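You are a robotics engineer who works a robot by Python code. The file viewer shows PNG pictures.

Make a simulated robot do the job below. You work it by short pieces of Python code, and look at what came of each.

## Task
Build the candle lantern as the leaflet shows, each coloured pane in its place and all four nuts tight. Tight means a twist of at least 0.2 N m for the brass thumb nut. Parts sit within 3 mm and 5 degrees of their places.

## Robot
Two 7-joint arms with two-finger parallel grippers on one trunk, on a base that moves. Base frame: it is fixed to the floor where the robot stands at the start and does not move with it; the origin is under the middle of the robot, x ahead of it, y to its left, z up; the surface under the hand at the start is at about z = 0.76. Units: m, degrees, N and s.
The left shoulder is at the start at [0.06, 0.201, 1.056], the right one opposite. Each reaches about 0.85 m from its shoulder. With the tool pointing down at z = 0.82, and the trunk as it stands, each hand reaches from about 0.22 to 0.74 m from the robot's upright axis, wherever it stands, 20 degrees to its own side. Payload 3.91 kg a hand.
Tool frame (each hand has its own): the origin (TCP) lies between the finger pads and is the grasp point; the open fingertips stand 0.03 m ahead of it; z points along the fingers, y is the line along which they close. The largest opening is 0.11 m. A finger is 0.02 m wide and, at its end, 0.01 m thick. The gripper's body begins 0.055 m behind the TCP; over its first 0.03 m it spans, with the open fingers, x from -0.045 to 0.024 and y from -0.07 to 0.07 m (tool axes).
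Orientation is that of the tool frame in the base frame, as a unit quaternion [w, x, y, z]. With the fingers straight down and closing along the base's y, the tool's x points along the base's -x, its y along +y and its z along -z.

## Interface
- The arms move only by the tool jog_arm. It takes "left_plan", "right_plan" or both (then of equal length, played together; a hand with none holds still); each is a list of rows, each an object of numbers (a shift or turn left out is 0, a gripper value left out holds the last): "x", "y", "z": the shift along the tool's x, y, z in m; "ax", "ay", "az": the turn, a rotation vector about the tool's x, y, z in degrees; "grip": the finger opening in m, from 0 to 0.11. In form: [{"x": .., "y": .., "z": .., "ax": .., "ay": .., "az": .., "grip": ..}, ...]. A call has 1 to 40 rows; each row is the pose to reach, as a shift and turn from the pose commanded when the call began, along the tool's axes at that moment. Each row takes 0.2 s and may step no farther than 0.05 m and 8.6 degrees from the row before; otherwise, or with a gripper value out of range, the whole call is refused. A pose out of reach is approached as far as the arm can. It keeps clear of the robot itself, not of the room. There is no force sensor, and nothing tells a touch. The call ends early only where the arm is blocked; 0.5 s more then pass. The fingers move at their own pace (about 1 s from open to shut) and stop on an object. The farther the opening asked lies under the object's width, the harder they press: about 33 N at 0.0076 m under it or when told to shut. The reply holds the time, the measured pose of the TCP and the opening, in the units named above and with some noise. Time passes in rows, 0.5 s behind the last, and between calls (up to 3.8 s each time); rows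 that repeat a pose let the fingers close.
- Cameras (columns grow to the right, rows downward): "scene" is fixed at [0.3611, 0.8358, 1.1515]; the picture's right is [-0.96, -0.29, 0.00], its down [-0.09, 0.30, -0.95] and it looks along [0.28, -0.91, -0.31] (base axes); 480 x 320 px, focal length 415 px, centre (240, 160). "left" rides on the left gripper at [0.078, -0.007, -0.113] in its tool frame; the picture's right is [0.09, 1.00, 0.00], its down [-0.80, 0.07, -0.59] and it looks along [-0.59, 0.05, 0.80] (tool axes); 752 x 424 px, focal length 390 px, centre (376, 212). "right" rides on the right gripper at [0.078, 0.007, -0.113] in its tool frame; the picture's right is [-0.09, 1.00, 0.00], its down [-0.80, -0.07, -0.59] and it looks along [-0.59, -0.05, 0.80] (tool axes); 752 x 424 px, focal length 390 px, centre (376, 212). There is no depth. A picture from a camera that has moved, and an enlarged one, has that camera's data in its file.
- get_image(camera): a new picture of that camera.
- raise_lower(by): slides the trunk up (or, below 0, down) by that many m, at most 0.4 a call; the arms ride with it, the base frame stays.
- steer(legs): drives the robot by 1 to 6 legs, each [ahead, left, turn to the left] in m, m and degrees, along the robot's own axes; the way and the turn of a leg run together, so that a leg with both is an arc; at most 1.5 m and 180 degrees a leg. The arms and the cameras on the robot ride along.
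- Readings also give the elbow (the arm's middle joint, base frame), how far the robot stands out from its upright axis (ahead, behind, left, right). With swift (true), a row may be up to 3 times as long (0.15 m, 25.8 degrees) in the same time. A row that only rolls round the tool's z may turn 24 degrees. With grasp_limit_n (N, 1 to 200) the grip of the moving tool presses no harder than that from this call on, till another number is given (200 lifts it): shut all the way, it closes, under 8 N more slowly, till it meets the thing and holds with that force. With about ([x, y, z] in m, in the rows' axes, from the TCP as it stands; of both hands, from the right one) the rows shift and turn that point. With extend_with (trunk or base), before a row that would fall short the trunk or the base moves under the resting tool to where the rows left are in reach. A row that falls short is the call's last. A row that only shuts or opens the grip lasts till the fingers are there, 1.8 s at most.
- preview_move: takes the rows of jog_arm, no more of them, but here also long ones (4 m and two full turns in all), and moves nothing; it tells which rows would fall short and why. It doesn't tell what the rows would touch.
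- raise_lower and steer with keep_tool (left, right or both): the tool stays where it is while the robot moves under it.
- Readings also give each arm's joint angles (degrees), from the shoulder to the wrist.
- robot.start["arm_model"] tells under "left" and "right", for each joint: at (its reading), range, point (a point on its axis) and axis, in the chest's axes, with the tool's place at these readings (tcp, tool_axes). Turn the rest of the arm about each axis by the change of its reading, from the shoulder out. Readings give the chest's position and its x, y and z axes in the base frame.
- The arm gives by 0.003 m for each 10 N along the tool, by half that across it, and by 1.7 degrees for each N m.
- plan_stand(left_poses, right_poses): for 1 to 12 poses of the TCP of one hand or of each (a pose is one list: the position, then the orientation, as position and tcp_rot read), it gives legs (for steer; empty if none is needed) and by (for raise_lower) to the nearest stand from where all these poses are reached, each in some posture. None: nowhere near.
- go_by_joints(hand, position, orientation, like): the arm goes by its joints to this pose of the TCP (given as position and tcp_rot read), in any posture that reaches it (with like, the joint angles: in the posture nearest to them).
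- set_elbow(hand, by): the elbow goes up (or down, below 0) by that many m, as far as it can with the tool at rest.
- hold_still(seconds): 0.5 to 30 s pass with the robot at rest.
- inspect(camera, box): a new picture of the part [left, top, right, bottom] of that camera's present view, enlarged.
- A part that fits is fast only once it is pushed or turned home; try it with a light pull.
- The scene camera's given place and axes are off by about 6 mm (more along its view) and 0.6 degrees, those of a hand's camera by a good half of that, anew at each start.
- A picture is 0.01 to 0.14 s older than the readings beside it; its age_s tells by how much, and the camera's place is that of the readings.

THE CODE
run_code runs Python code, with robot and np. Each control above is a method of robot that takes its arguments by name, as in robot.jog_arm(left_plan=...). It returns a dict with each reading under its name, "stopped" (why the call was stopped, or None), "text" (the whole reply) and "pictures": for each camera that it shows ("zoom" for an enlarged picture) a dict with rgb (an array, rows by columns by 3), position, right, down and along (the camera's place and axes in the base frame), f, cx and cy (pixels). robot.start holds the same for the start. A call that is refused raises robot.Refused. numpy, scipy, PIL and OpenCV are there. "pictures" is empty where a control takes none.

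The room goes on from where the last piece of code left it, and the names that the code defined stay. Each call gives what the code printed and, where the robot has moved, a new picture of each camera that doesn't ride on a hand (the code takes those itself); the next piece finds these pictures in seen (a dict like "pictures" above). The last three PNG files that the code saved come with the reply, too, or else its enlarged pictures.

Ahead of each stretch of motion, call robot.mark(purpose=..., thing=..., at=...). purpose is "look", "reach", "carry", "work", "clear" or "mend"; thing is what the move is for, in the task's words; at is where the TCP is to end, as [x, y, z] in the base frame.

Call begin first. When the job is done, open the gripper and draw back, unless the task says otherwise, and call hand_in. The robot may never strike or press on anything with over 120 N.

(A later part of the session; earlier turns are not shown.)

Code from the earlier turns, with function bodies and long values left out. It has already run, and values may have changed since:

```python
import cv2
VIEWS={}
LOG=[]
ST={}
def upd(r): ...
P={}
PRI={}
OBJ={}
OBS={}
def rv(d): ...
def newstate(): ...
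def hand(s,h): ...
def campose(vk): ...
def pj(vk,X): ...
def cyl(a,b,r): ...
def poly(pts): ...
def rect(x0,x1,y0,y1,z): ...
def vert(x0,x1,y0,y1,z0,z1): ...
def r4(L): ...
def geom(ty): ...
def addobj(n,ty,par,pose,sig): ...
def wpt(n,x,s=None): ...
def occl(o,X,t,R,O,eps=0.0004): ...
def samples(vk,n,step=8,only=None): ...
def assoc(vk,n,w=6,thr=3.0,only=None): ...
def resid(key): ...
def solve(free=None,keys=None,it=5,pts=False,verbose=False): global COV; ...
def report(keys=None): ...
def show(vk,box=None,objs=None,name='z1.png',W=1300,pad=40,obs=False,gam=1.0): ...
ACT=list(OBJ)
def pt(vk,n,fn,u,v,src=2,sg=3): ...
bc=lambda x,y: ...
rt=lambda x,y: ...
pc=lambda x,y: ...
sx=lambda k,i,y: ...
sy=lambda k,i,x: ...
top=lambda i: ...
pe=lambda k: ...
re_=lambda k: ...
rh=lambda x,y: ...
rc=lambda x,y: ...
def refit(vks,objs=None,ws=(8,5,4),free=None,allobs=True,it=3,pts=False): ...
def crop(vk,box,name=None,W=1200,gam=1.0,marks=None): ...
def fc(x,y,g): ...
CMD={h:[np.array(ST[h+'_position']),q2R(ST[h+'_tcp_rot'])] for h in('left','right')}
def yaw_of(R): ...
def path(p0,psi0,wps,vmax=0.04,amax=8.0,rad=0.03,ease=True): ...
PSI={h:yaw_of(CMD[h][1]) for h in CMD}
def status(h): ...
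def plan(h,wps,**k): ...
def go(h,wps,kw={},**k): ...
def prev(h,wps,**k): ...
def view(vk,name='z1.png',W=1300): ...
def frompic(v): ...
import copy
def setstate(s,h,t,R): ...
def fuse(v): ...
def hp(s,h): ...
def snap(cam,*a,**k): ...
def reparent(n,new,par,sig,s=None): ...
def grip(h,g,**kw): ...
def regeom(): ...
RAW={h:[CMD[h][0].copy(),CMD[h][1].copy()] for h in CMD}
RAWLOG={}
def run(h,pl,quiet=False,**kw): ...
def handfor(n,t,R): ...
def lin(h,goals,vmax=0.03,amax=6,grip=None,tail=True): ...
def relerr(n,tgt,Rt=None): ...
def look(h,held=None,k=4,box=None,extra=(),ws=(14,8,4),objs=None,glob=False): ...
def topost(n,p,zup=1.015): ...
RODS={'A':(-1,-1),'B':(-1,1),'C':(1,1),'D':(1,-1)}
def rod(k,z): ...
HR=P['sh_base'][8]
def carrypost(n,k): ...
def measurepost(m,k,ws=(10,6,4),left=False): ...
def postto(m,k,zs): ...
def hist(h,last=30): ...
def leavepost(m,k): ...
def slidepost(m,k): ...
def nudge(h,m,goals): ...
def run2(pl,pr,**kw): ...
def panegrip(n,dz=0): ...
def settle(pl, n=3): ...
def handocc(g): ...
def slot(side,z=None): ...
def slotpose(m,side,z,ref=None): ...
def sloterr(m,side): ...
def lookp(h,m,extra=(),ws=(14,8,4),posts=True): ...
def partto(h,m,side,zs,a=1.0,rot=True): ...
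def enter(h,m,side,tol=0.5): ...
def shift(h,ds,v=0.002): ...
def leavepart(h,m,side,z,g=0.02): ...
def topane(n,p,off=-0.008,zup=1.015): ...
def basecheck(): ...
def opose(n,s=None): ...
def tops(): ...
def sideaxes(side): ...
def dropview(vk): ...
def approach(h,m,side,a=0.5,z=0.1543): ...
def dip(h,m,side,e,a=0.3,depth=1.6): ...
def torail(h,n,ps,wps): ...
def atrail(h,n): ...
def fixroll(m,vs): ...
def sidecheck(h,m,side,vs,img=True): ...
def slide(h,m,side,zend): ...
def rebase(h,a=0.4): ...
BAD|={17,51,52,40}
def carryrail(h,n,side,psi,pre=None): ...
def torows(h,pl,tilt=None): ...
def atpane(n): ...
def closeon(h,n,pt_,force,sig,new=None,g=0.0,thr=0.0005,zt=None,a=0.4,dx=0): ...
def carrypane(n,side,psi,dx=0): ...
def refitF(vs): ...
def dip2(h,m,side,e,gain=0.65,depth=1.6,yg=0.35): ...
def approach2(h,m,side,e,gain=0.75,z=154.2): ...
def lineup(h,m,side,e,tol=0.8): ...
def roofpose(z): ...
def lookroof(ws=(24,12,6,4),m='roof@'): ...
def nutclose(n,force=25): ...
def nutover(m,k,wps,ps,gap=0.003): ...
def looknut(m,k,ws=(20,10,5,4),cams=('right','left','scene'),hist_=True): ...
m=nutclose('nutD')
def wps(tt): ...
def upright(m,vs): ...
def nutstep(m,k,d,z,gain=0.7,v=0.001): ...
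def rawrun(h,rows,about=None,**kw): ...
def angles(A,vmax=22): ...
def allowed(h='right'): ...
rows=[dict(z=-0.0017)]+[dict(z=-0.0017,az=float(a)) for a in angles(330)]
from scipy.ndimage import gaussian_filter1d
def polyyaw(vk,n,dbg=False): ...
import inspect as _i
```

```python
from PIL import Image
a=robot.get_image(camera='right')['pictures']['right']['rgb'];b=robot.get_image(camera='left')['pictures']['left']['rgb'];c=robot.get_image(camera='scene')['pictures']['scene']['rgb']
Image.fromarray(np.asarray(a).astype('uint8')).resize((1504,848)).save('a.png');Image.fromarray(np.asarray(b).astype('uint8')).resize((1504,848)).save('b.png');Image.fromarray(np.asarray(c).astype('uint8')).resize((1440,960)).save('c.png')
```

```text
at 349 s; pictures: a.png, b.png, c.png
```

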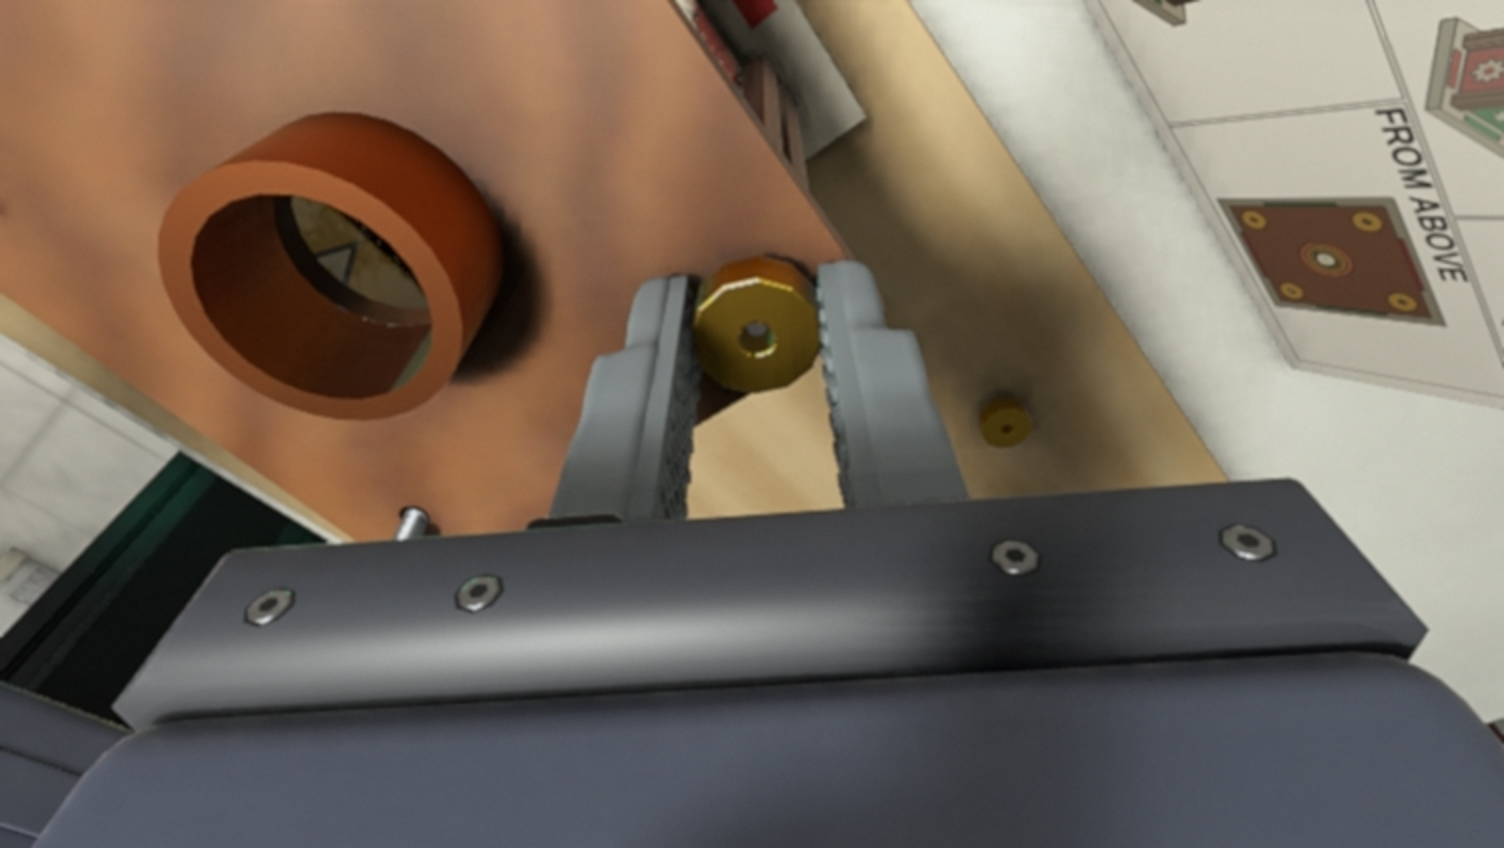

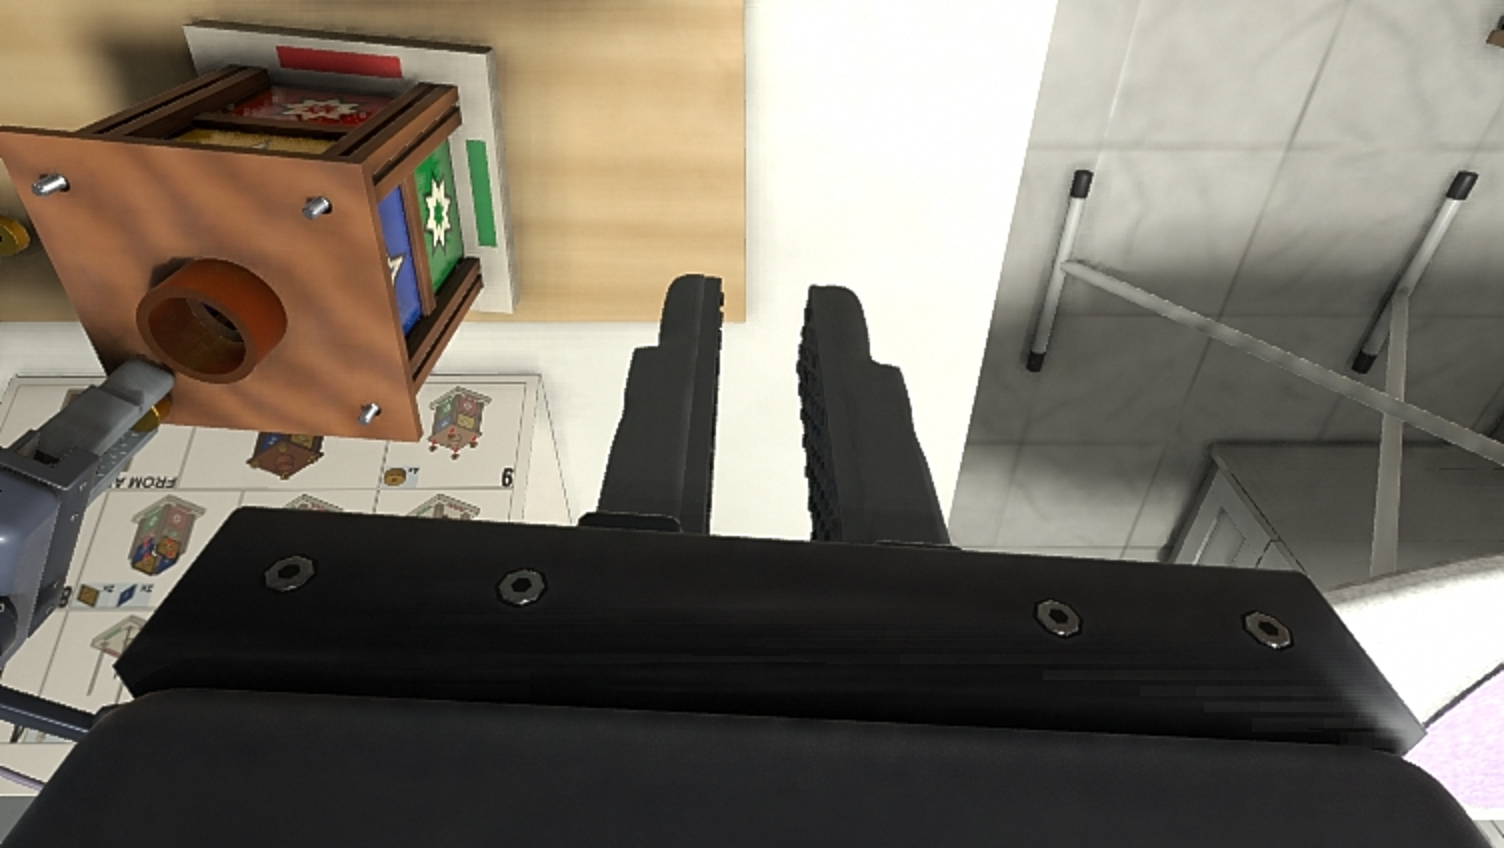

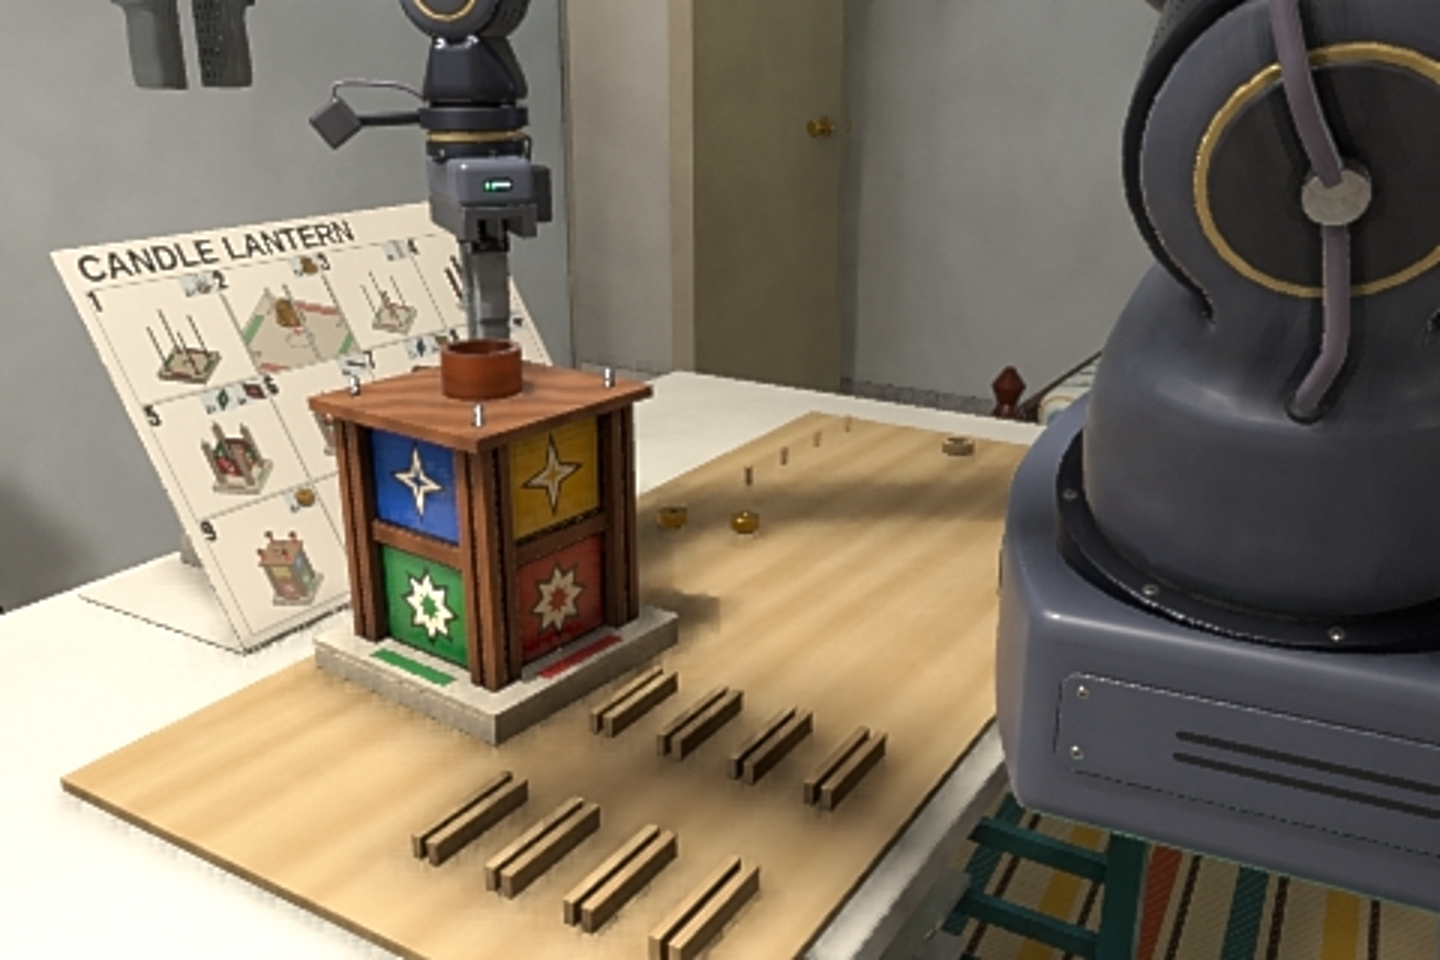

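```python
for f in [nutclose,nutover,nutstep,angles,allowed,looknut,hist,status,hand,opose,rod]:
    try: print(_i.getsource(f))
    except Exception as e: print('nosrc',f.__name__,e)
print(RODS,HR)
for k in range(4) if not isinstance(RODS,dict) else RODS: print(k,rod(k,HR))
print(robot.start['arm_model']['right'])
```

```text
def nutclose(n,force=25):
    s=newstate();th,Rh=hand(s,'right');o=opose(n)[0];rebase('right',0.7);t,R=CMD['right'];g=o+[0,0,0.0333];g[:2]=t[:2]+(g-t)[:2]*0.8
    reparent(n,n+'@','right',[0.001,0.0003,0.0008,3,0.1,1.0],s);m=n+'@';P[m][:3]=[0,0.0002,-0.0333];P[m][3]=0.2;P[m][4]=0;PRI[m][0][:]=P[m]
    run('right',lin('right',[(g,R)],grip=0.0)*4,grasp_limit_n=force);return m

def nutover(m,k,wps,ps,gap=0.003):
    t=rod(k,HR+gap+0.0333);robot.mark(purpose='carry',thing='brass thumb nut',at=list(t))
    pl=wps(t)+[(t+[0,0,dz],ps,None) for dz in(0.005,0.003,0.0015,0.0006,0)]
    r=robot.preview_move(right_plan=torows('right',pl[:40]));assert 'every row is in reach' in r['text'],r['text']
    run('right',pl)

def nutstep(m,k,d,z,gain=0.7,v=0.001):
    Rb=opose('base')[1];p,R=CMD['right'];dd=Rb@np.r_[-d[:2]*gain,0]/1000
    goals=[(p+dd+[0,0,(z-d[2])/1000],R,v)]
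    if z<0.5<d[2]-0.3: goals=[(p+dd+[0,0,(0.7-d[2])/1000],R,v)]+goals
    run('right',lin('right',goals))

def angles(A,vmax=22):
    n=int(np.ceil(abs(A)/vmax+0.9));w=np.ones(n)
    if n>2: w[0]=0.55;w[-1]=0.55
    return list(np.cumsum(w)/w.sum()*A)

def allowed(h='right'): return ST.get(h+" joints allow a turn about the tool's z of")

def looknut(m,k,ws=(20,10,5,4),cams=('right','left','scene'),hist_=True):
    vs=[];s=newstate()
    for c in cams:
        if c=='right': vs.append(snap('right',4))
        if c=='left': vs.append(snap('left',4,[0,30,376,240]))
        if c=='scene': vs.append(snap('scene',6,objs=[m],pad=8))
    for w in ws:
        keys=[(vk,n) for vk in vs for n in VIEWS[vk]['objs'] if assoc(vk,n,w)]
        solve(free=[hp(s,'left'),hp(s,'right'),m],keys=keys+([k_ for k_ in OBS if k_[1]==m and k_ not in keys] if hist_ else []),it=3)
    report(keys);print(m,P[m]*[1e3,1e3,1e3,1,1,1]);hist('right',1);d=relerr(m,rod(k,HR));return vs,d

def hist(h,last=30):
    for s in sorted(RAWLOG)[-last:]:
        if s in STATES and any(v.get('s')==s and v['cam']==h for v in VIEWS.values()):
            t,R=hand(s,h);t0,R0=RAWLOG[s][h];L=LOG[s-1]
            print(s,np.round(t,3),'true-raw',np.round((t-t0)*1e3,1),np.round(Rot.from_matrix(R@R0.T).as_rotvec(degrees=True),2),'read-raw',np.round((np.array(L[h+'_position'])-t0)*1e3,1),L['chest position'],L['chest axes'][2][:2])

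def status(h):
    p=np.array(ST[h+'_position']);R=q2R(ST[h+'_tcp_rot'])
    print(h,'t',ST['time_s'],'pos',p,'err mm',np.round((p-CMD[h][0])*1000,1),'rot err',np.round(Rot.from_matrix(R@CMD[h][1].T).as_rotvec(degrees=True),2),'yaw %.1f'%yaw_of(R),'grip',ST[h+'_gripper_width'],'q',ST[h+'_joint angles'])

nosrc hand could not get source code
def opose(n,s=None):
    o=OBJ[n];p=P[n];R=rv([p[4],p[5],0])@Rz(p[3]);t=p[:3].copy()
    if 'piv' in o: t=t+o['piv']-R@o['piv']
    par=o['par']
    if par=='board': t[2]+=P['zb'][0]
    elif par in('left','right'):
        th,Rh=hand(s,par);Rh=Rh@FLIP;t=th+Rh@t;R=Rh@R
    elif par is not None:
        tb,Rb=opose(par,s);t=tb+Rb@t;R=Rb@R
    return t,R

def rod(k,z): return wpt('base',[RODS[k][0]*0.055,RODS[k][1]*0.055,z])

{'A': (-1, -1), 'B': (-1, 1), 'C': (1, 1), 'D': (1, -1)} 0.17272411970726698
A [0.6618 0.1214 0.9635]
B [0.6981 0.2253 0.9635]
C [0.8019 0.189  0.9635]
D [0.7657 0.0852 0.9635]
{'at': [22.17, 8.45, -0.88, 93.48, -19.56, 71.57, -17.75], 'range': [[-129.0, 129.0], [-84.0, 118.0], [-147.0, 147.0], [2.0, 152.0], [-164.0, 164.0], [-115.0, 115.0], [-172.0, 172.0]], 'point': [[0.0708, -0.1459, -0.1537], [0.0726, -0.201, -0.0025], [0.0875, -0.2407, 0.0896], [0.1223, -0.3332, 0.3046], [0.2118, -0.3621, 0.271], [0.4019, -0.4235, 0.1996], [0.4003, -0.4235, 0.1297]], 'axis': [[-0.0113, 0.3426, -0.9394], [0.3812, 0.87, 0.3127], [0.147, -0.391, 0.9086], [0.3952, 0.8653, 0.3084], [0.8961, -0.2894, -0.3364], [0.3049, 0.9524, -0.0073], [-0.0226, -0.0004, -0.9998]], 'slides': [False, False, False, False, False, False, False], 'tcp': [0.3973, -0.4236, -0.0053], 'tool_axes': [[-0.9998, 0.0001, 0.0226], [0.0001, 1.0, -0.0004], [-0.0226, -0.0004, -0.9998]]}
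at 349 s; pictures: none, as the robot has not moved
```

```python
hist('right',12)
b,d=basecheck()
s=newstate();print(hand(s,'right')[0],opose(m,s)[0],rod('D',HR))
show(b,objs=['base','roof'] if 'roof' in OBJ else ['base'],name='z1.png')
print([n for n in ACT])
```

```text
141 [0.733 0.157 0.986] true-raw [ 0.2 -0.2  1.4] [0.12 0.18 0.13] read-raw [0.6 0.8 1.3] [0.2165, 0.2243, 1.1401] [0.0022, 0.0003]
143 [0.756 0.005 0.819] true-raw [ 0.6 -1.9  0.4] [ 0.01  0.28 -0.21] read-raw [ 0.1 -1.1 -1.4] [0.2169, 0.2245, 1.1406] [0.0023, -0.0001]
144 [0.757 0.022 0.802] true-raw [-0.7 -2.4  1.3] [-0.02 -0.04  0.13] read-raw [-1.4 -1.6  0.3] [0.2169, 0.2245, 1.1406] [0.0023, 0.0]
146 [0.766 0.086 0.999] true-raw [-0.1 -1.1  0.3] [-0.02 -0.24  0.03] read-raw [ 0.1 -0.7 -0.1] [0.217, 0.2242, 1.1392] [0.0024, 0.0001]
147 [0.765 0.086 0.997] true-raw [-0.1 -0.5  0.4] [-0.03 -0.24  0.05] read-raw [-0.8 -1.7 -0.9] [0.217, 0.2242, 1.1392] [0.0023, 0.0001]
148 [0.765 0.085 0.994] true-raw [ 0.4 -0.4  0.2] [-0.04 -0.2   0.05] read-raw [ 0.1 -1.1 -0.5] [0.217, 0.2242, 1.1392] [0.0023, 0.0]
149 [0.765 0.086 0.991] true-raw [0.1 0.3 0.4] [-0.04 -0.2   0.03] read-raw [-0.3  1.1  0.8] [0.217, 0.2242, 1.1392] [0.0024, 0.0001]
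150 [0.765 0.085 0.989] true-raw [0.2 0.1 0.4] [ 0.28 -0.03  0.05] read-raw [0.7 0.3 0.2] [0.2172, 0.2242, 1.1394] [0.0025, 0.0001]
151 [0.765 0.085 0.989] true-raw [0.2 0.1 3.3] [ 0.3  -0.03  0.06] read-raw [0.7 0.3 3.2] [0.2157, 0.2243, 1.1402] [0.0018, 0.0003]
152 [0.765 0.085 0.988] true-raw [0.3 0.4 0.6] [0.12 0.3  0.13] read-raw [-0.3 -0.3 -0.5] [0.216, 0.2244, 1.1402] [0.002, 0.0004]
base shift [ 0.0331 -0.0796  0.0212  0.0296]
Sb152 base:157/0.4
[0.7651 0.0849 0.9876] [0.7656 0.0856 0.9552] [0.7657 0.0852 0.9635]
['base', 'nutA', 'nutB', 'nutC', 'cupF', 'candleF', 'postD', 'postC', 'postB', 'postA', 'R2F', 'G2F', 'G1F', 'R1F', 'rail4F', 'rail1F', 'rail2F', 'rail3F', 'Y1F', 'B1F', 'B2F', 'Y2F', 'roofF', 'nutD@']
at 349 s; pictures: z1.png
```

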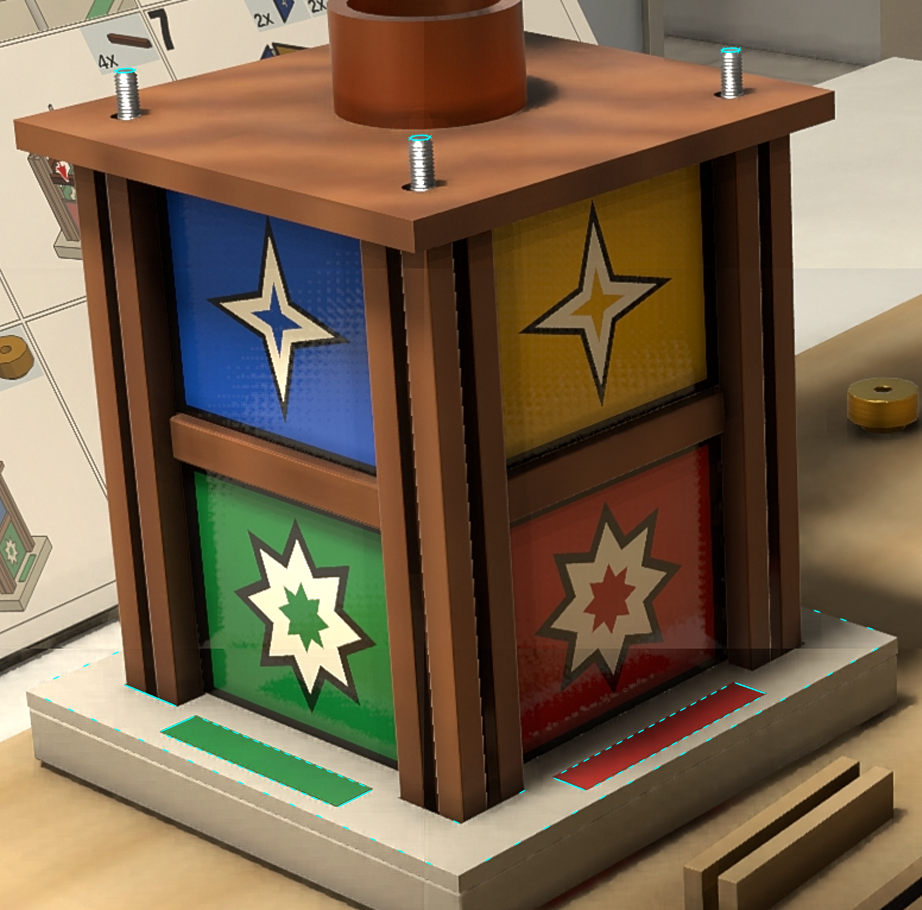

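```python
TR=np.array([0.0002,0.0002,0.0005])   # true - raw near the rods
def rollrows(A,d,a0=0.0,d0=np.zeros(3),d1=None,vmax=22.5):
    """rows turning from a0 by A; the shift d (tool axes at call start) is made in the first short row, d1 in the last"""
    sg=np.sign(A);out=[];f=lambda v,a:dict(x=float(v[0]),y=float(v[1]),z=float(v[2]),az=float(a))
    if abs(A)<=16.5:
        n=int(np.ceil(abs(A)/8.3));e=d if d1 is None else d1
        return [f(d0+(e-d0)*(i+1)/n,a0+A*(i+1)/n) for i in range(n)]
    n=int(np.ceil((abs(A)-16)/vmax));out=[f(d,a0+8*sg)]+[f(d,a0+sg*(8+(abs(A)-16)*(i+1)/n)) for i in range(n)]+[f(d if d1 is None else d1,a0+A)]
    return out
def backrows(k,zrel,A,h='right'):
    t=rod(k,HR+zrel/1000+0.0328)-TR;d=RAW[h][1].T@(t-RAW[h][0])
    return [dict(grip=0.031)]+rollrows(-A,d),d
def syncraw(h='right'): CMD[h]=[RAW[h][0]+TR,RAW[h][1].copy()]
s=newstate();reparent(m,'nutD1','base',[0.0003,0.0003,0.001,5,0.3,0.3],s);print(P['nutD1'])
rows,d=backrows('D',-8.26,337);print(d*1e3,len(rows))
print(robot.preview_move(right_plan=rows)['text'][:400])
robot.mark(purpose='work',thing='brass thumb nut',at=list(rod('D',HR+0.0245)))
r=rawrun('right',rows);syncraw();status('right');print(allowed())
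vs=look('right','nutD1',extra=('left',),ws=(10,6,4));hist('right',1);relerr('nutD1',rod('D',HR));print(polyyaw(vs[0],'nutD1'),P['nutD1'][3]+P['base'][3],PSI)
show(vs[0],objs=['nutD1'],pad=60,name='z1.png',W=900)
```

```text
[   0.0548   -0.0546    0.1645 -117.792     0.2229    0.2504]
[ 0.8406  0.1133 -0.5228] 18
every row is in reach
right t 353.5 pos [0.7652 0.0848 0.9868] err mm [-0.5 -0.4 -1.2] rot err [-0.04  0.23  0.24] yaw -162.9 grip 0.0306 q [5.2, 64.3, 43.6, 71.0, -59.9, 76.1, -158.1]
[360.0, -10.0]
R253 base:35/1.2 nutA:74/0.6 nutB:56/0.5 postD:25/1.8 rail4F:25/1.7 roofF:146/0.4 nutD1:170/0.6
L253 base:155/0.2 nutA:14/0.9 postC:28/0.4 postB:41/0.4 postA:27/0.5 rail1F:33/1.2 rail2F:30/2.1 roofF:199/0.3 nutD1:8/2.6
hand corr [ 0.7108 -0.2195  0.2504 -0.0108 -0.0468 -0.0378] true-cmd [ 0.55 -1.02 -0.17] [-0.05  0.23  0.28]
nutD1 [  55.448   -54.3932  165.7619 -112.3466    0.1569   -0.0753]
153 [0.766 0.084 0.988] true-raw [ 0.8 -0.8  0.3] [-0.05  0.23  0.28] read-raw [-0.3 -0.2 -0.7] [0.2153, 0.2243, 1.1408] [0.0023, 0.0]
nutD1 off mm (base axes) [ 0.45  0.61 -6.96] lean deg [-0.08 -0.16] yaw rel -22.35
(np.float64(0.5), np.float64(0.93), np.float64(2.08)) -131.59467801968867 {'left': np.float64(-19.0), 'right': np.float64(196.99999999999994)}
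at 353 s; pictures: scene, z1.png
```

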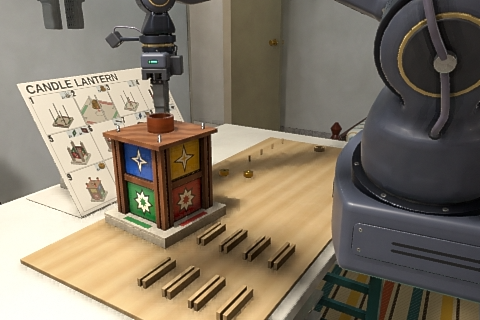

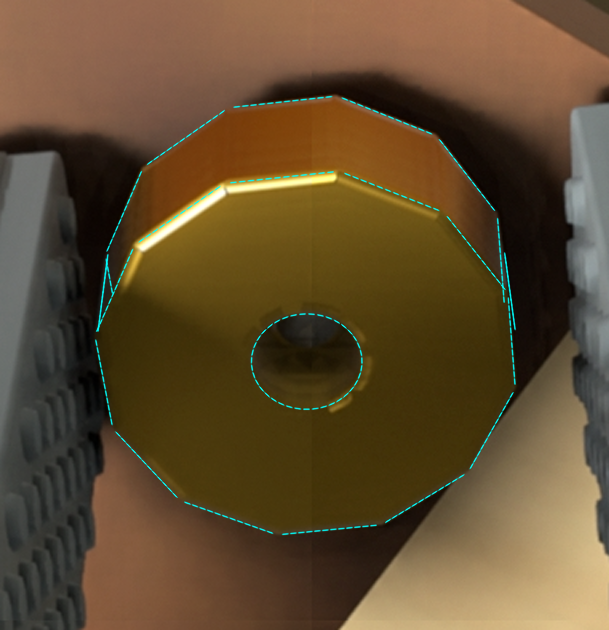

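```python
TR=np.array([0.0003,-0.0002,0.0004])
NZ={}
def onrod(k,zguess,yaw,cams=('right','left')):
    """fit a free nut that sits on rod k; returns views, z (mm vs rod top), world yaw"""
    n='nut%s_%d'%(k,len(LOG))
    for o in list(ACT):
        if o.startswith('nut%s_'%k) or o in('nutD1',) and k=='D' or (o.endswith('@') and o.startswith('nut')): ACT.remove(o)
    if n in OBJ:
        for k_ in [k_ for k_ in OBS if k_[1]==n]: del OBS[k_]
    addobj(n,'nut12','base',[RODS[k][0]*0.055,RODS[k][1]*0.055,HR+zguess/1000,yaw-P['base'][3],0,0],[0.00005,0.00005,0.002,6,0.05,0.05])
    if n not in ACT: ACT.append(n)
    s=newstate();vs=[]
    for c in cams:
        if c=='right': vs.append(snap('right',4))
        if c=='left': vs.append(snap('left',4,[0,30,376,240]))
        if c=='scene': vs.append(snap('scene',6,objs=[n],pad=8))
    for w in(12,7,4,4):
        keys=[(vk,o) for vk in vs for o in VIEWS[vk]['objs'] if assoc(vk,o,w)]
        solve(free=[hp(s,'left'),hp(s,'right'),n],keys=keys,it=3)
    py=polyyaw(vs[0],n);yw=P[n][3]+P['base'][3];z=(P[n][2]-HR)*1000
    th,Rh=hand(s,'right');e=Rh.T@(opose(n)[0]-th)
    report([k_ for k_ in keys if k_[1] in(n,'roofF','base')]);hist('right',1)
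    print(n,'z %.2f'%z,'xy',np.round((P[n][:2]-np.array(RODS[k])*0.055)*1e3,2),'yaw-hand %.1f'%((yw-yaw_of(Rh)+15)%30-15),'poly',np.round(py,2),'nut in tool mm',np.round(e*1e3,2))
    NZ.setdefault(k,[]).append((z,yw));return vs,n,z,yw,e
def turnrows(k,A,ex,close=True,dz=None,h='right'):
    about=np.array([ex,0,0]);dz=A/360*0.00105 if dz is None else dz
    c=RAW[h][0]+RAW[h][1]@about;t=rod(k,0)-TR;dw=np.r_[(t-c)[:2],0];d=RAW[h][1].T@dw
    return ([dict(grip=0.0)] if close else [])+rollrows(A,d+[0,0,dz*0.6],d1=d+[0,0,dz]),about,d
rows,about,d=turnrows('D',337,-0.00024);print(d*1e3,len(rows))
robot.mark(purpose='work',thing='brass thumb nut',at=list(rod('D',HR+0.0235)))
r=rawrun('right',rows,about=about,grasp_limit_n=20);syncraw();status('right')
v=snap('right',4,[300,100,460,220])
rows,d=backrows('D',-9.25,330);r=rawrun('right',rows);syncraw();status('right')
vs,n,z,yw,e=onrod('D',-9.25,PSI['right'])
show(vs[0],objs=[n],pad=60,name='z1.png',W=900);show(v,box=[300,100,460,220],objs=[],name='z2.png',W=900)
```

```text
[ 0.2606 -0.4118  0.    ] 18
right t 357.9 pos [0.766  0.084  0.9847] err mm [ 0.2 -1.3 -2.3] rot err [0.1  0.4  0.09] yaw -140.0 grip 0.024 q [-28.5, 58.1, -20.2, 71.0, -2.3, 58.7, 148.9]
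right t 362.5 pos [0.7668 0.0843 0.9868] err mm [ 1.1 -0.9 -0.3] rot err [-0.02  0.23  0.31] yaw -169.8 grip 0.0312 q [4.3, 63.5, 41.7, 70.9, -58.2, 75.1, -151.6]
R255 base:33/1.1 roofF:120/0.5 nutD_155:170/0.9
L255 base:119/0.2 roofF:197/0.3 nutD_155:14/2.6
155 [0.767 0.085 0.987] true-raw [ 1.2 -0.6  0.4] [0.05 0.16 0.18] read-raw [ 1.4 -1.1  0.1] [0.2169, 0.2239, 1.1389] [0.0024, 0.0001]
nutD_155 z -8.87 xy [0.  0.1] yaw-hand -2.1 poly [1.   0.93 2.34] nut in tool mm [-0.7  -0.62 32.43]
at 363 s; pictures: scene, z1.png, z2.png
```

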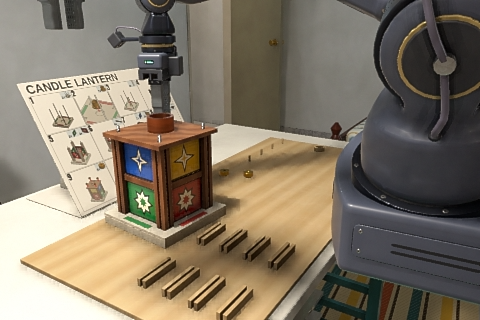

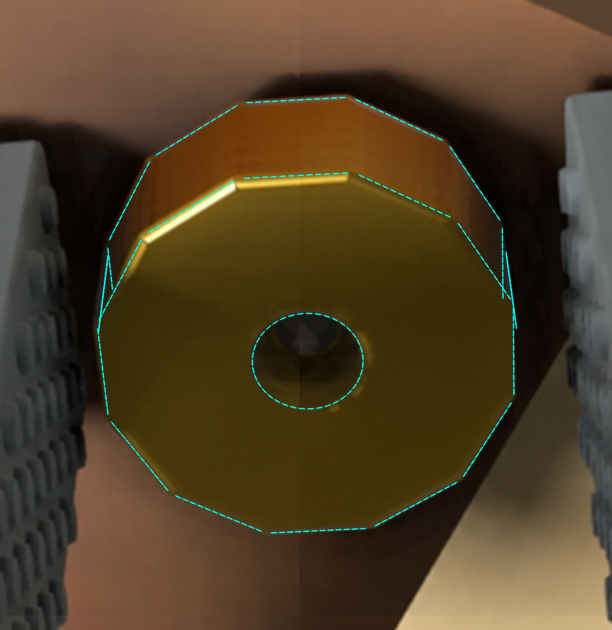

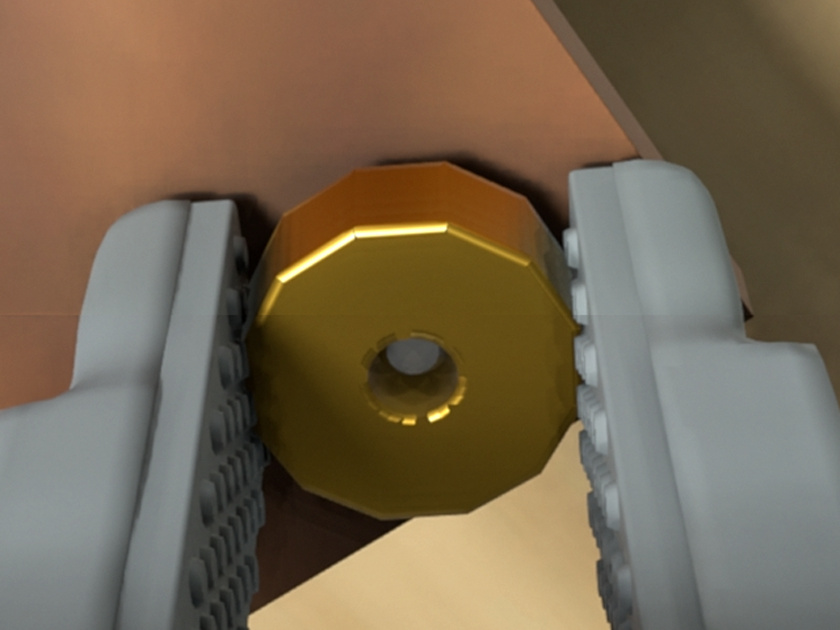

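```python
PRI['nutD1']=(np.array([0.055,-0.055,HR-0.008,P['nutD1'][3],0,0]),np.array([0.00005,0.00005,0.002,6,0.05,0.05]));P['nutD1'][:]=PRI['nutD1'][0]
vk0=[k for k,v in VIEWS.items() if v.get('s')==153 and v['cam']!='scene'];print(vk0)
keep=list(ACT);ACT.remove(n);ACT.append('nutD1')
for w in(8,4,4):
    keys=[(vk,o) for vk in vk0 for o in VIEWS[vk]['objs'] if assoc(vk,o,w)]
    solve(free=[hp(153,'left'),hp(153,'right'),'nutD1'],keys=keys,it=3)
ACT[:]=keep
print((P['nutD1'][2]-HR)*1e3,P['nutD1']);hist('right',4)
# rod top seen in the bore, side by side
ims=[]
for vk,o in((vk0[0],'nutD1'),(vs[0],n)):
    u=pj(vk,np.array([rod('D',HR+0.003)]))[0];rgb=VIEWS[vk]['rgb'];x,y=int(u[0]),int(u[1]);ims.append(cv2.resize(np.clip((rgb[y-60:y+60,x-60:x+60]/255.)**0.5*255,0,255).astype('uint8'),(600,600),interpolation=cv2.INTER_CUBIC))
Image.fromarray(np.hstack(ims)).save('z1.png')
```

```text
['R253', 'L253']
-7.911683785140566 [   0.055    -0.0549    0.1648 -112.8401   -0.0254   -0.0155]
152 [0.765 0.085 0.988] true-raw [0.3 0.4 0.6] [0.12 0.3  0.13] read-raw [-0.3 -0.3 -0.5] [0.216, 0.2244, 1.1402] [0.002, 0.0004]
153 [0.766 0.084 0.988] true-raw [ 0.7 -0.9  0.4] [-0.04  0.21  0.25] read-raw [-0.3 -0.2 -0.7] [0.2153, 0.2243, 1.1408] [0.0023, 0.0]
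154 [0.766 0.084 0.985] true-raw [ 0.8 -1.2 -1.1] [0.09 0.35 0.08] read-raw [ 0.5 -1.5 -1.9] [0.2153, 0.2246, 1.1403] [0.0023, 0.0003]
155 [0.767 0.085 0.987] true-raw [ 1.2 -0.6  0.4] [0.05 0.16 0.18] read-raw [ 1.4 -1.1  0.1] [0.2169, 0.2239, 1.1389] [0.0024, 0.0001]
at 363 s; pictures: z1.png
```

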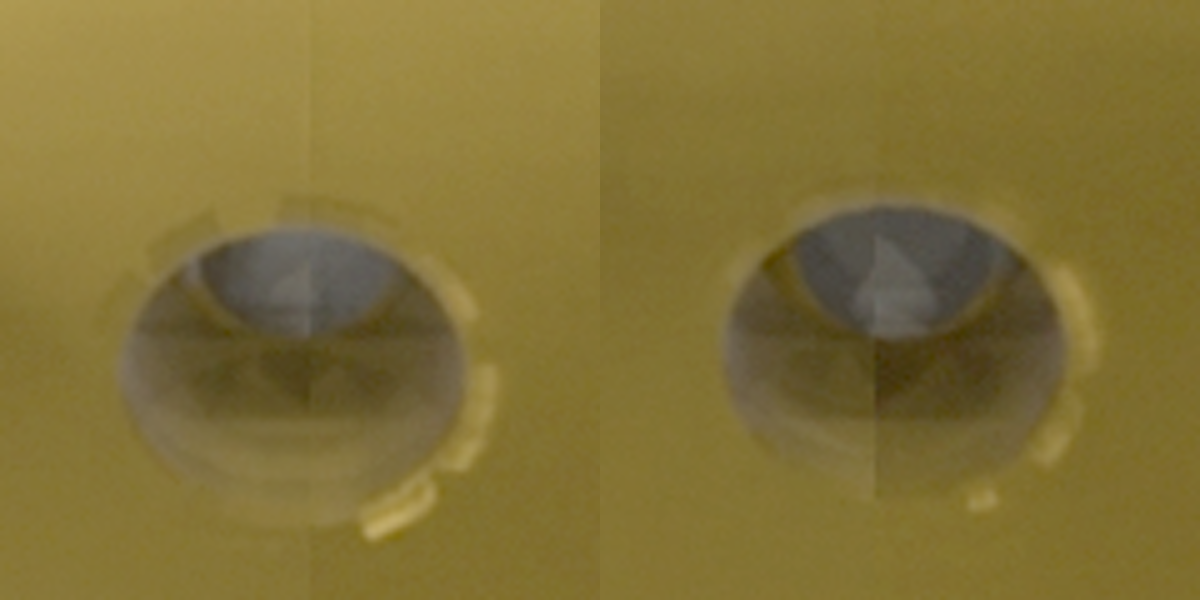

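```python
TR=np.array([0.0007,-0.0005,0.0003])
def cycle(k,z,e,A=330,B=330,force=20,cams=('right','left')):
    rows,about,d=turnrows(k,A,e[0]*0.4,dz=A/360*0.001)
    robot.mark(purpose='work',thing='brass thumb nut',at=list(rod(k,HR+z/1000-A/360*0.001+0.0328)))
    r=rawrun('right',rows,about=about,grasp_limit_n=force);syncraw();status('right')
    if r.get('stopped'): return None
    z2=z-A/360
    rows,d=backrows(k,z2,B);r=rawrun('right',rows);syncraw();status('right')
    out=onrod(k,z2,PSI['right'],cams);show(out[0][0],objs=[out[1]],pad=60,name='z1.png',W=700);return out
vs,n,z,yw,e=cycle('D',z,e,330,330)
```

```text
right t 367.0 pos [0.7649 0.0842 0.9855] err mm [-1.  -1.1 -0.5] rot err [ 0.14 -0.07 -0.02] yaw -140.1 grip 0.0233 q [-27.8, 57.6, -18.8, 71.4, -3.8, 58.3, 150.1]
right t 371.2 pos [0.7648 0.0855 0.9868] err mm [-0.9  0.3  0.3] rot err [-0.  -0.   0.2] yaw -169.9 grip 0.0312 q [4.8, 63.9, 42.6, 71.3, -59.3, 75.1, -150.9]
R257 base:32/1.1 roofF:120/0.5 nutD_157:172/1.2
L257 base:119/0.2 roofF:197/0.3 nutD_157:13/1.7
157 [0.766 0.086 0.987] true-raw [ 1.3 -0.2  0.8] [-0.02 -0.11  0.13] read-raw [-0.2 -0.2  0.6] [0.2163, 0.2251, 1.1401] [0.0023, 0.0001]
nutD_157 z -9.72 xy [-0.02  0.12] yaw-hand 5.2 poly [1.5  0.82 1.99] nut in tool mm [-0.67  0.1  33.23]
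at 371 s; pictures: scene, z1.png
```

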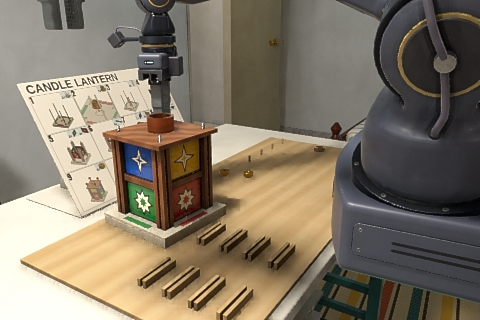

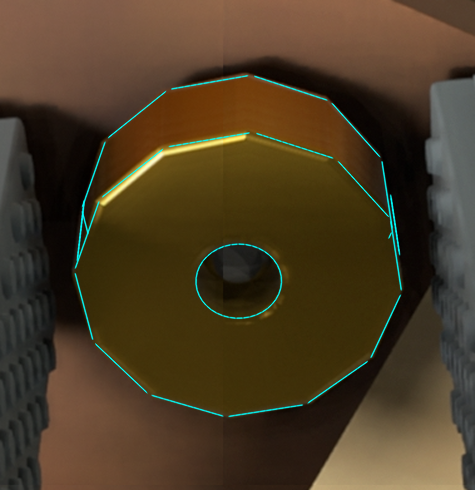

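```python
vs,n,z,yw,e=cycle('D',z,e,330,336)
show(vs[1],objs=[n],pad=60,name='z2.png',W=700)
```

```text
right t 375.6 pos [0.7661 0.0848 0.9852] err mm [ 0.2 -0.5 -0.4] rot err [ 0.11  0.04 -0.38] yaw -140.5 grip 0.0246 q [-27.6, 57.6, -18.4, 71.4, -4.3, 58.3, 150.7]
right t 380.0 pos [0.7664 0.0844 0.9847] err mm [ 0.7 -0.8 -1. ] rot err [-0.13  0.1   0.31] yaw -163.8 grip 0.0305 q [5.5, 64.8, 44.3, 71.1, -60.8, 76.3, -156.6]
R259 base:37/0.4 roofF:119/0.6 nutD_159:173/1.3
L259 base:119/0.2 roofF:199/0.3 nutD_159:12/1.9
159 [0.766 0.085 0.985] true-raw [ 1.2 -0.7 -0.2] [-0.1   0.13  0.29] read-raw [ 1.4 -1.3 -0.7] [0.2168, 0.2249, 1.14] [0.0024, -0.0001]
nutD_159 z -10.56 xy [-0.03  0.14] yaw-hand 4.3 poly [0.5  1.02 1.94] nut in tool mm [-0.31 -0.54 32.22]
at 380 s; pictures: scene, z1.png, z2.png
```

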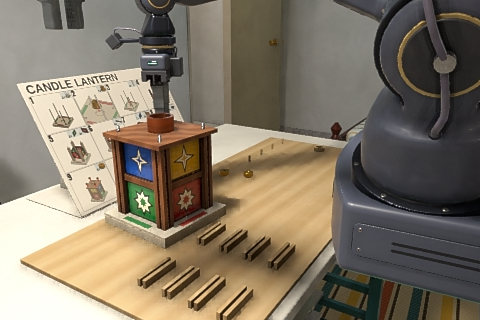

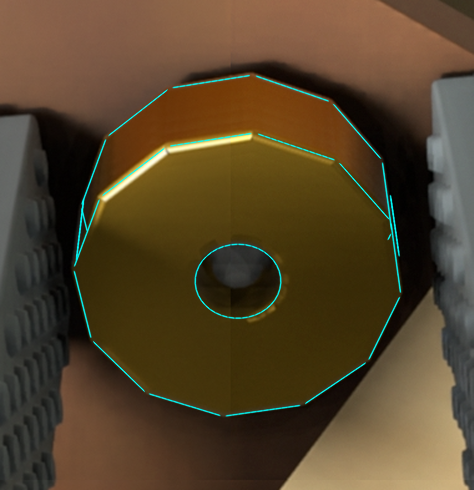

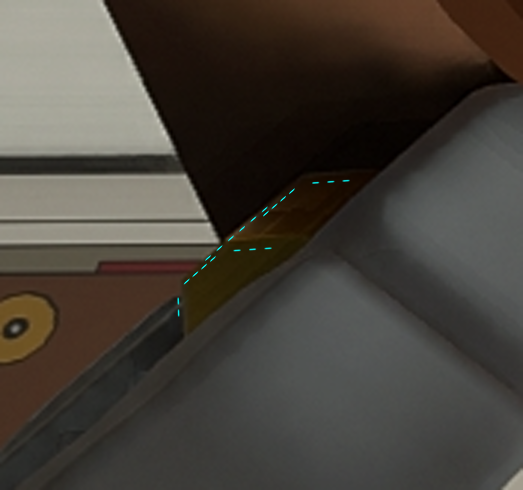

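```python
def onrod(k,zguess,yaw,cams=('right','left')):
    n='nut%s_%d'%(k,len(LOG))
    for o in list(ACT):
        if o.startswith('nut%s_'%k) or (o.endswith('@') and o.startswith('nut')): ACT.remove(o)
    if n in OBJ:
        for k_ in [k_ for k_ in OBS if k_[1]==n]: del OBS[k_]
    addobj(n,'nut12','base',[RODS[k][0]*0.055,RODS[k][1]*0.055,HR+zguess/1000,yaw-P['base'][3],0,0],[0.00005,0.00005,0.002,6,0.05,0.05])
    if n not in ACT: ACT.append(n)
    s=newstate();vs=[]
    for c in cams:
        if c=='right': vs.append(snap('right',4))
        if c=='left': vs.append(snap('left',4,[0,30,376,240]))
        if c=='scene': vs.append(snap('scene',6,objs=[n],pad=8))
    for i,w in enumerate((12,7,5,4)):
        keys=[(vk,o) for vk in vs for o in VIEWS[vk]['objs'] if assoc(vk,o,w)]
        solve(free=[hp(s,'left'),hp(s,'right'),n],keys=keys,it=3)
        if i>=1:
            py=polyyaw(vs[0],n)
            if i<3: P[n][3]+=py[0];PRI[n][0][3]=P[n][3];PRI[n][1][3]=0.5
    yw=P[n][3]+P['base'][3]+py[0];z=(P[n][2]-HR)*1000
    th,Rh=hand(s,'right');e=Rh.T@(opose(n)[0]-th)
    report([k_ for k_ in keys if k_[1] in(n,'roofF','base')]);hist('right',1)
    print(n,'z %.2f'%z,'xy',np.round((P[n][:2]-np.array(RODS[k])*0.055)*1e3,2),'yaw-hand %.1f'%((yw-yaw_of(Rh)+15)%30-15),'poly',np.round(py,2),'nut in tool mm',np.round(e*1e3,2))
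    NZ.setdefault(k,[]).append((z,yw));return vs,n,z,yw,e
def part(k,z,e,A,force,close=False,cams=('right','left'),dz=None,yoff=4):
    rows,about,d=turnrows(k,A,e[0]*0.4,close=close,dz=A/360*0.001 if dz is None else dz)
    r=rawrun('right',rows,about=about,grasp_limit_n=force);syncraw();status('right')
    out=onrod(k,z-A/360,PSI['right']+yoff,cams);show(out[0][0],objs=[out[1]],pad=60,name='z1.png',W=700);return out
robot.mark(purpose='work',thing='brass thumb nut',at=list(rod('D',HR+0.0215)))
vs,n,z,yw,e=part('D',z,e,165,8,close=True,dz=0.0002)
b,d=basecheck()
```

```text
right t 383.5 pos [0.7649 0.0841 0.9856] err mm [-0.7 -1.   0.1] rot err [-0.09  0.33  0.06] yaw 31.0 grip 0.0238 q [-7.6, 57.4, 18.0, 71.3, -38.0, 65.5, -1.4]
R260 base:31/0.4 roofF:126/0.7 nutD_160:114/0.8
L260 base:118/0.2 roofF:201/0.3 nutD_160:15/0.8
160 [0.764 0.084 0.986] true-raw [-1.  -1.1  0.8] [-0.14  0.15  0.21] read-raw [ 0.  -1.5  0.4] [0.2166, 0.2232, 1.1386] [0.0022, 0.0001]
nutD_160 z -12.52 xy [-0.12  0.08] yaw-hand 7.4 poly [0.   0.79 2.05] nut in tool mm [-1.98 -0.15 35.01]
base shift [ 0.0098 -0.0819  0.0222  0.0202]
Sb160 base:157/0.4
at 384 s; pictures: scene, z1.png
```

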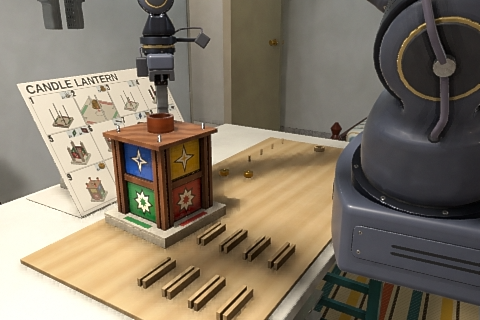

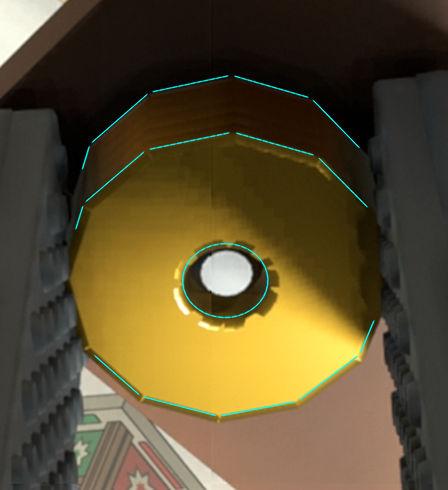

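```python
ims=[]
z6=snap('right',6,[345,130,415,200])
for s_,o in((155,'nutD_155'),(157,'nutD_157'),(159,'nutD_159'),(160,n)):
    vk=[k for k,v in VIEWS.items() if v.get('s')==s_ and v['cam']=='right'][0]
    t,R=opose(o,s_);u=pj(vk,np.array([t+R@[0,0,0.014]]))[0];rgb=VIEWS[vk]['rgb'];x,y=int(u[0]),int(u[1])
    im=cv2.resize(np.clip((rgb[y-40:y+40,x-40:x+40]/255.)**0.55*255,0,255).astype('uint8'),(640,640),interpolation=cv2.INTER_CUBIC)
    th=np.linspace(0,2*np.pi,40)
    for X,c in((t+[0,0,0.014]+0.0035*np.c_[np.cos(th),np.sin(th),0*th],(0,255,255)),(rod('D',HR)+0.0022*np.c_[np.cos(th),np.sin(th),0*th],(255,0,0))):
        for q in pj(vk,X): cv2.circle(im,(int((q[0]-x+40)*8),int((q[1]-y+40)*8)),1,c,-1)
    ims.append(im)
Image.fromarray(np.vstack([np.hstack(ims[:2]),np.hstack(ims[2:])])).save('z1.png')
Image.fromarray(np.clip((VIEWS[z6]['rgb']/255.)**0.7*255,0,255).astype('uint8')).resize((900,900)).save('z2.png');print(VIEWS[z6]['rgb'].shape)
```

```text
(2544, 4512, 3)
at 384 s; pictures: z1.png, z2.png
```

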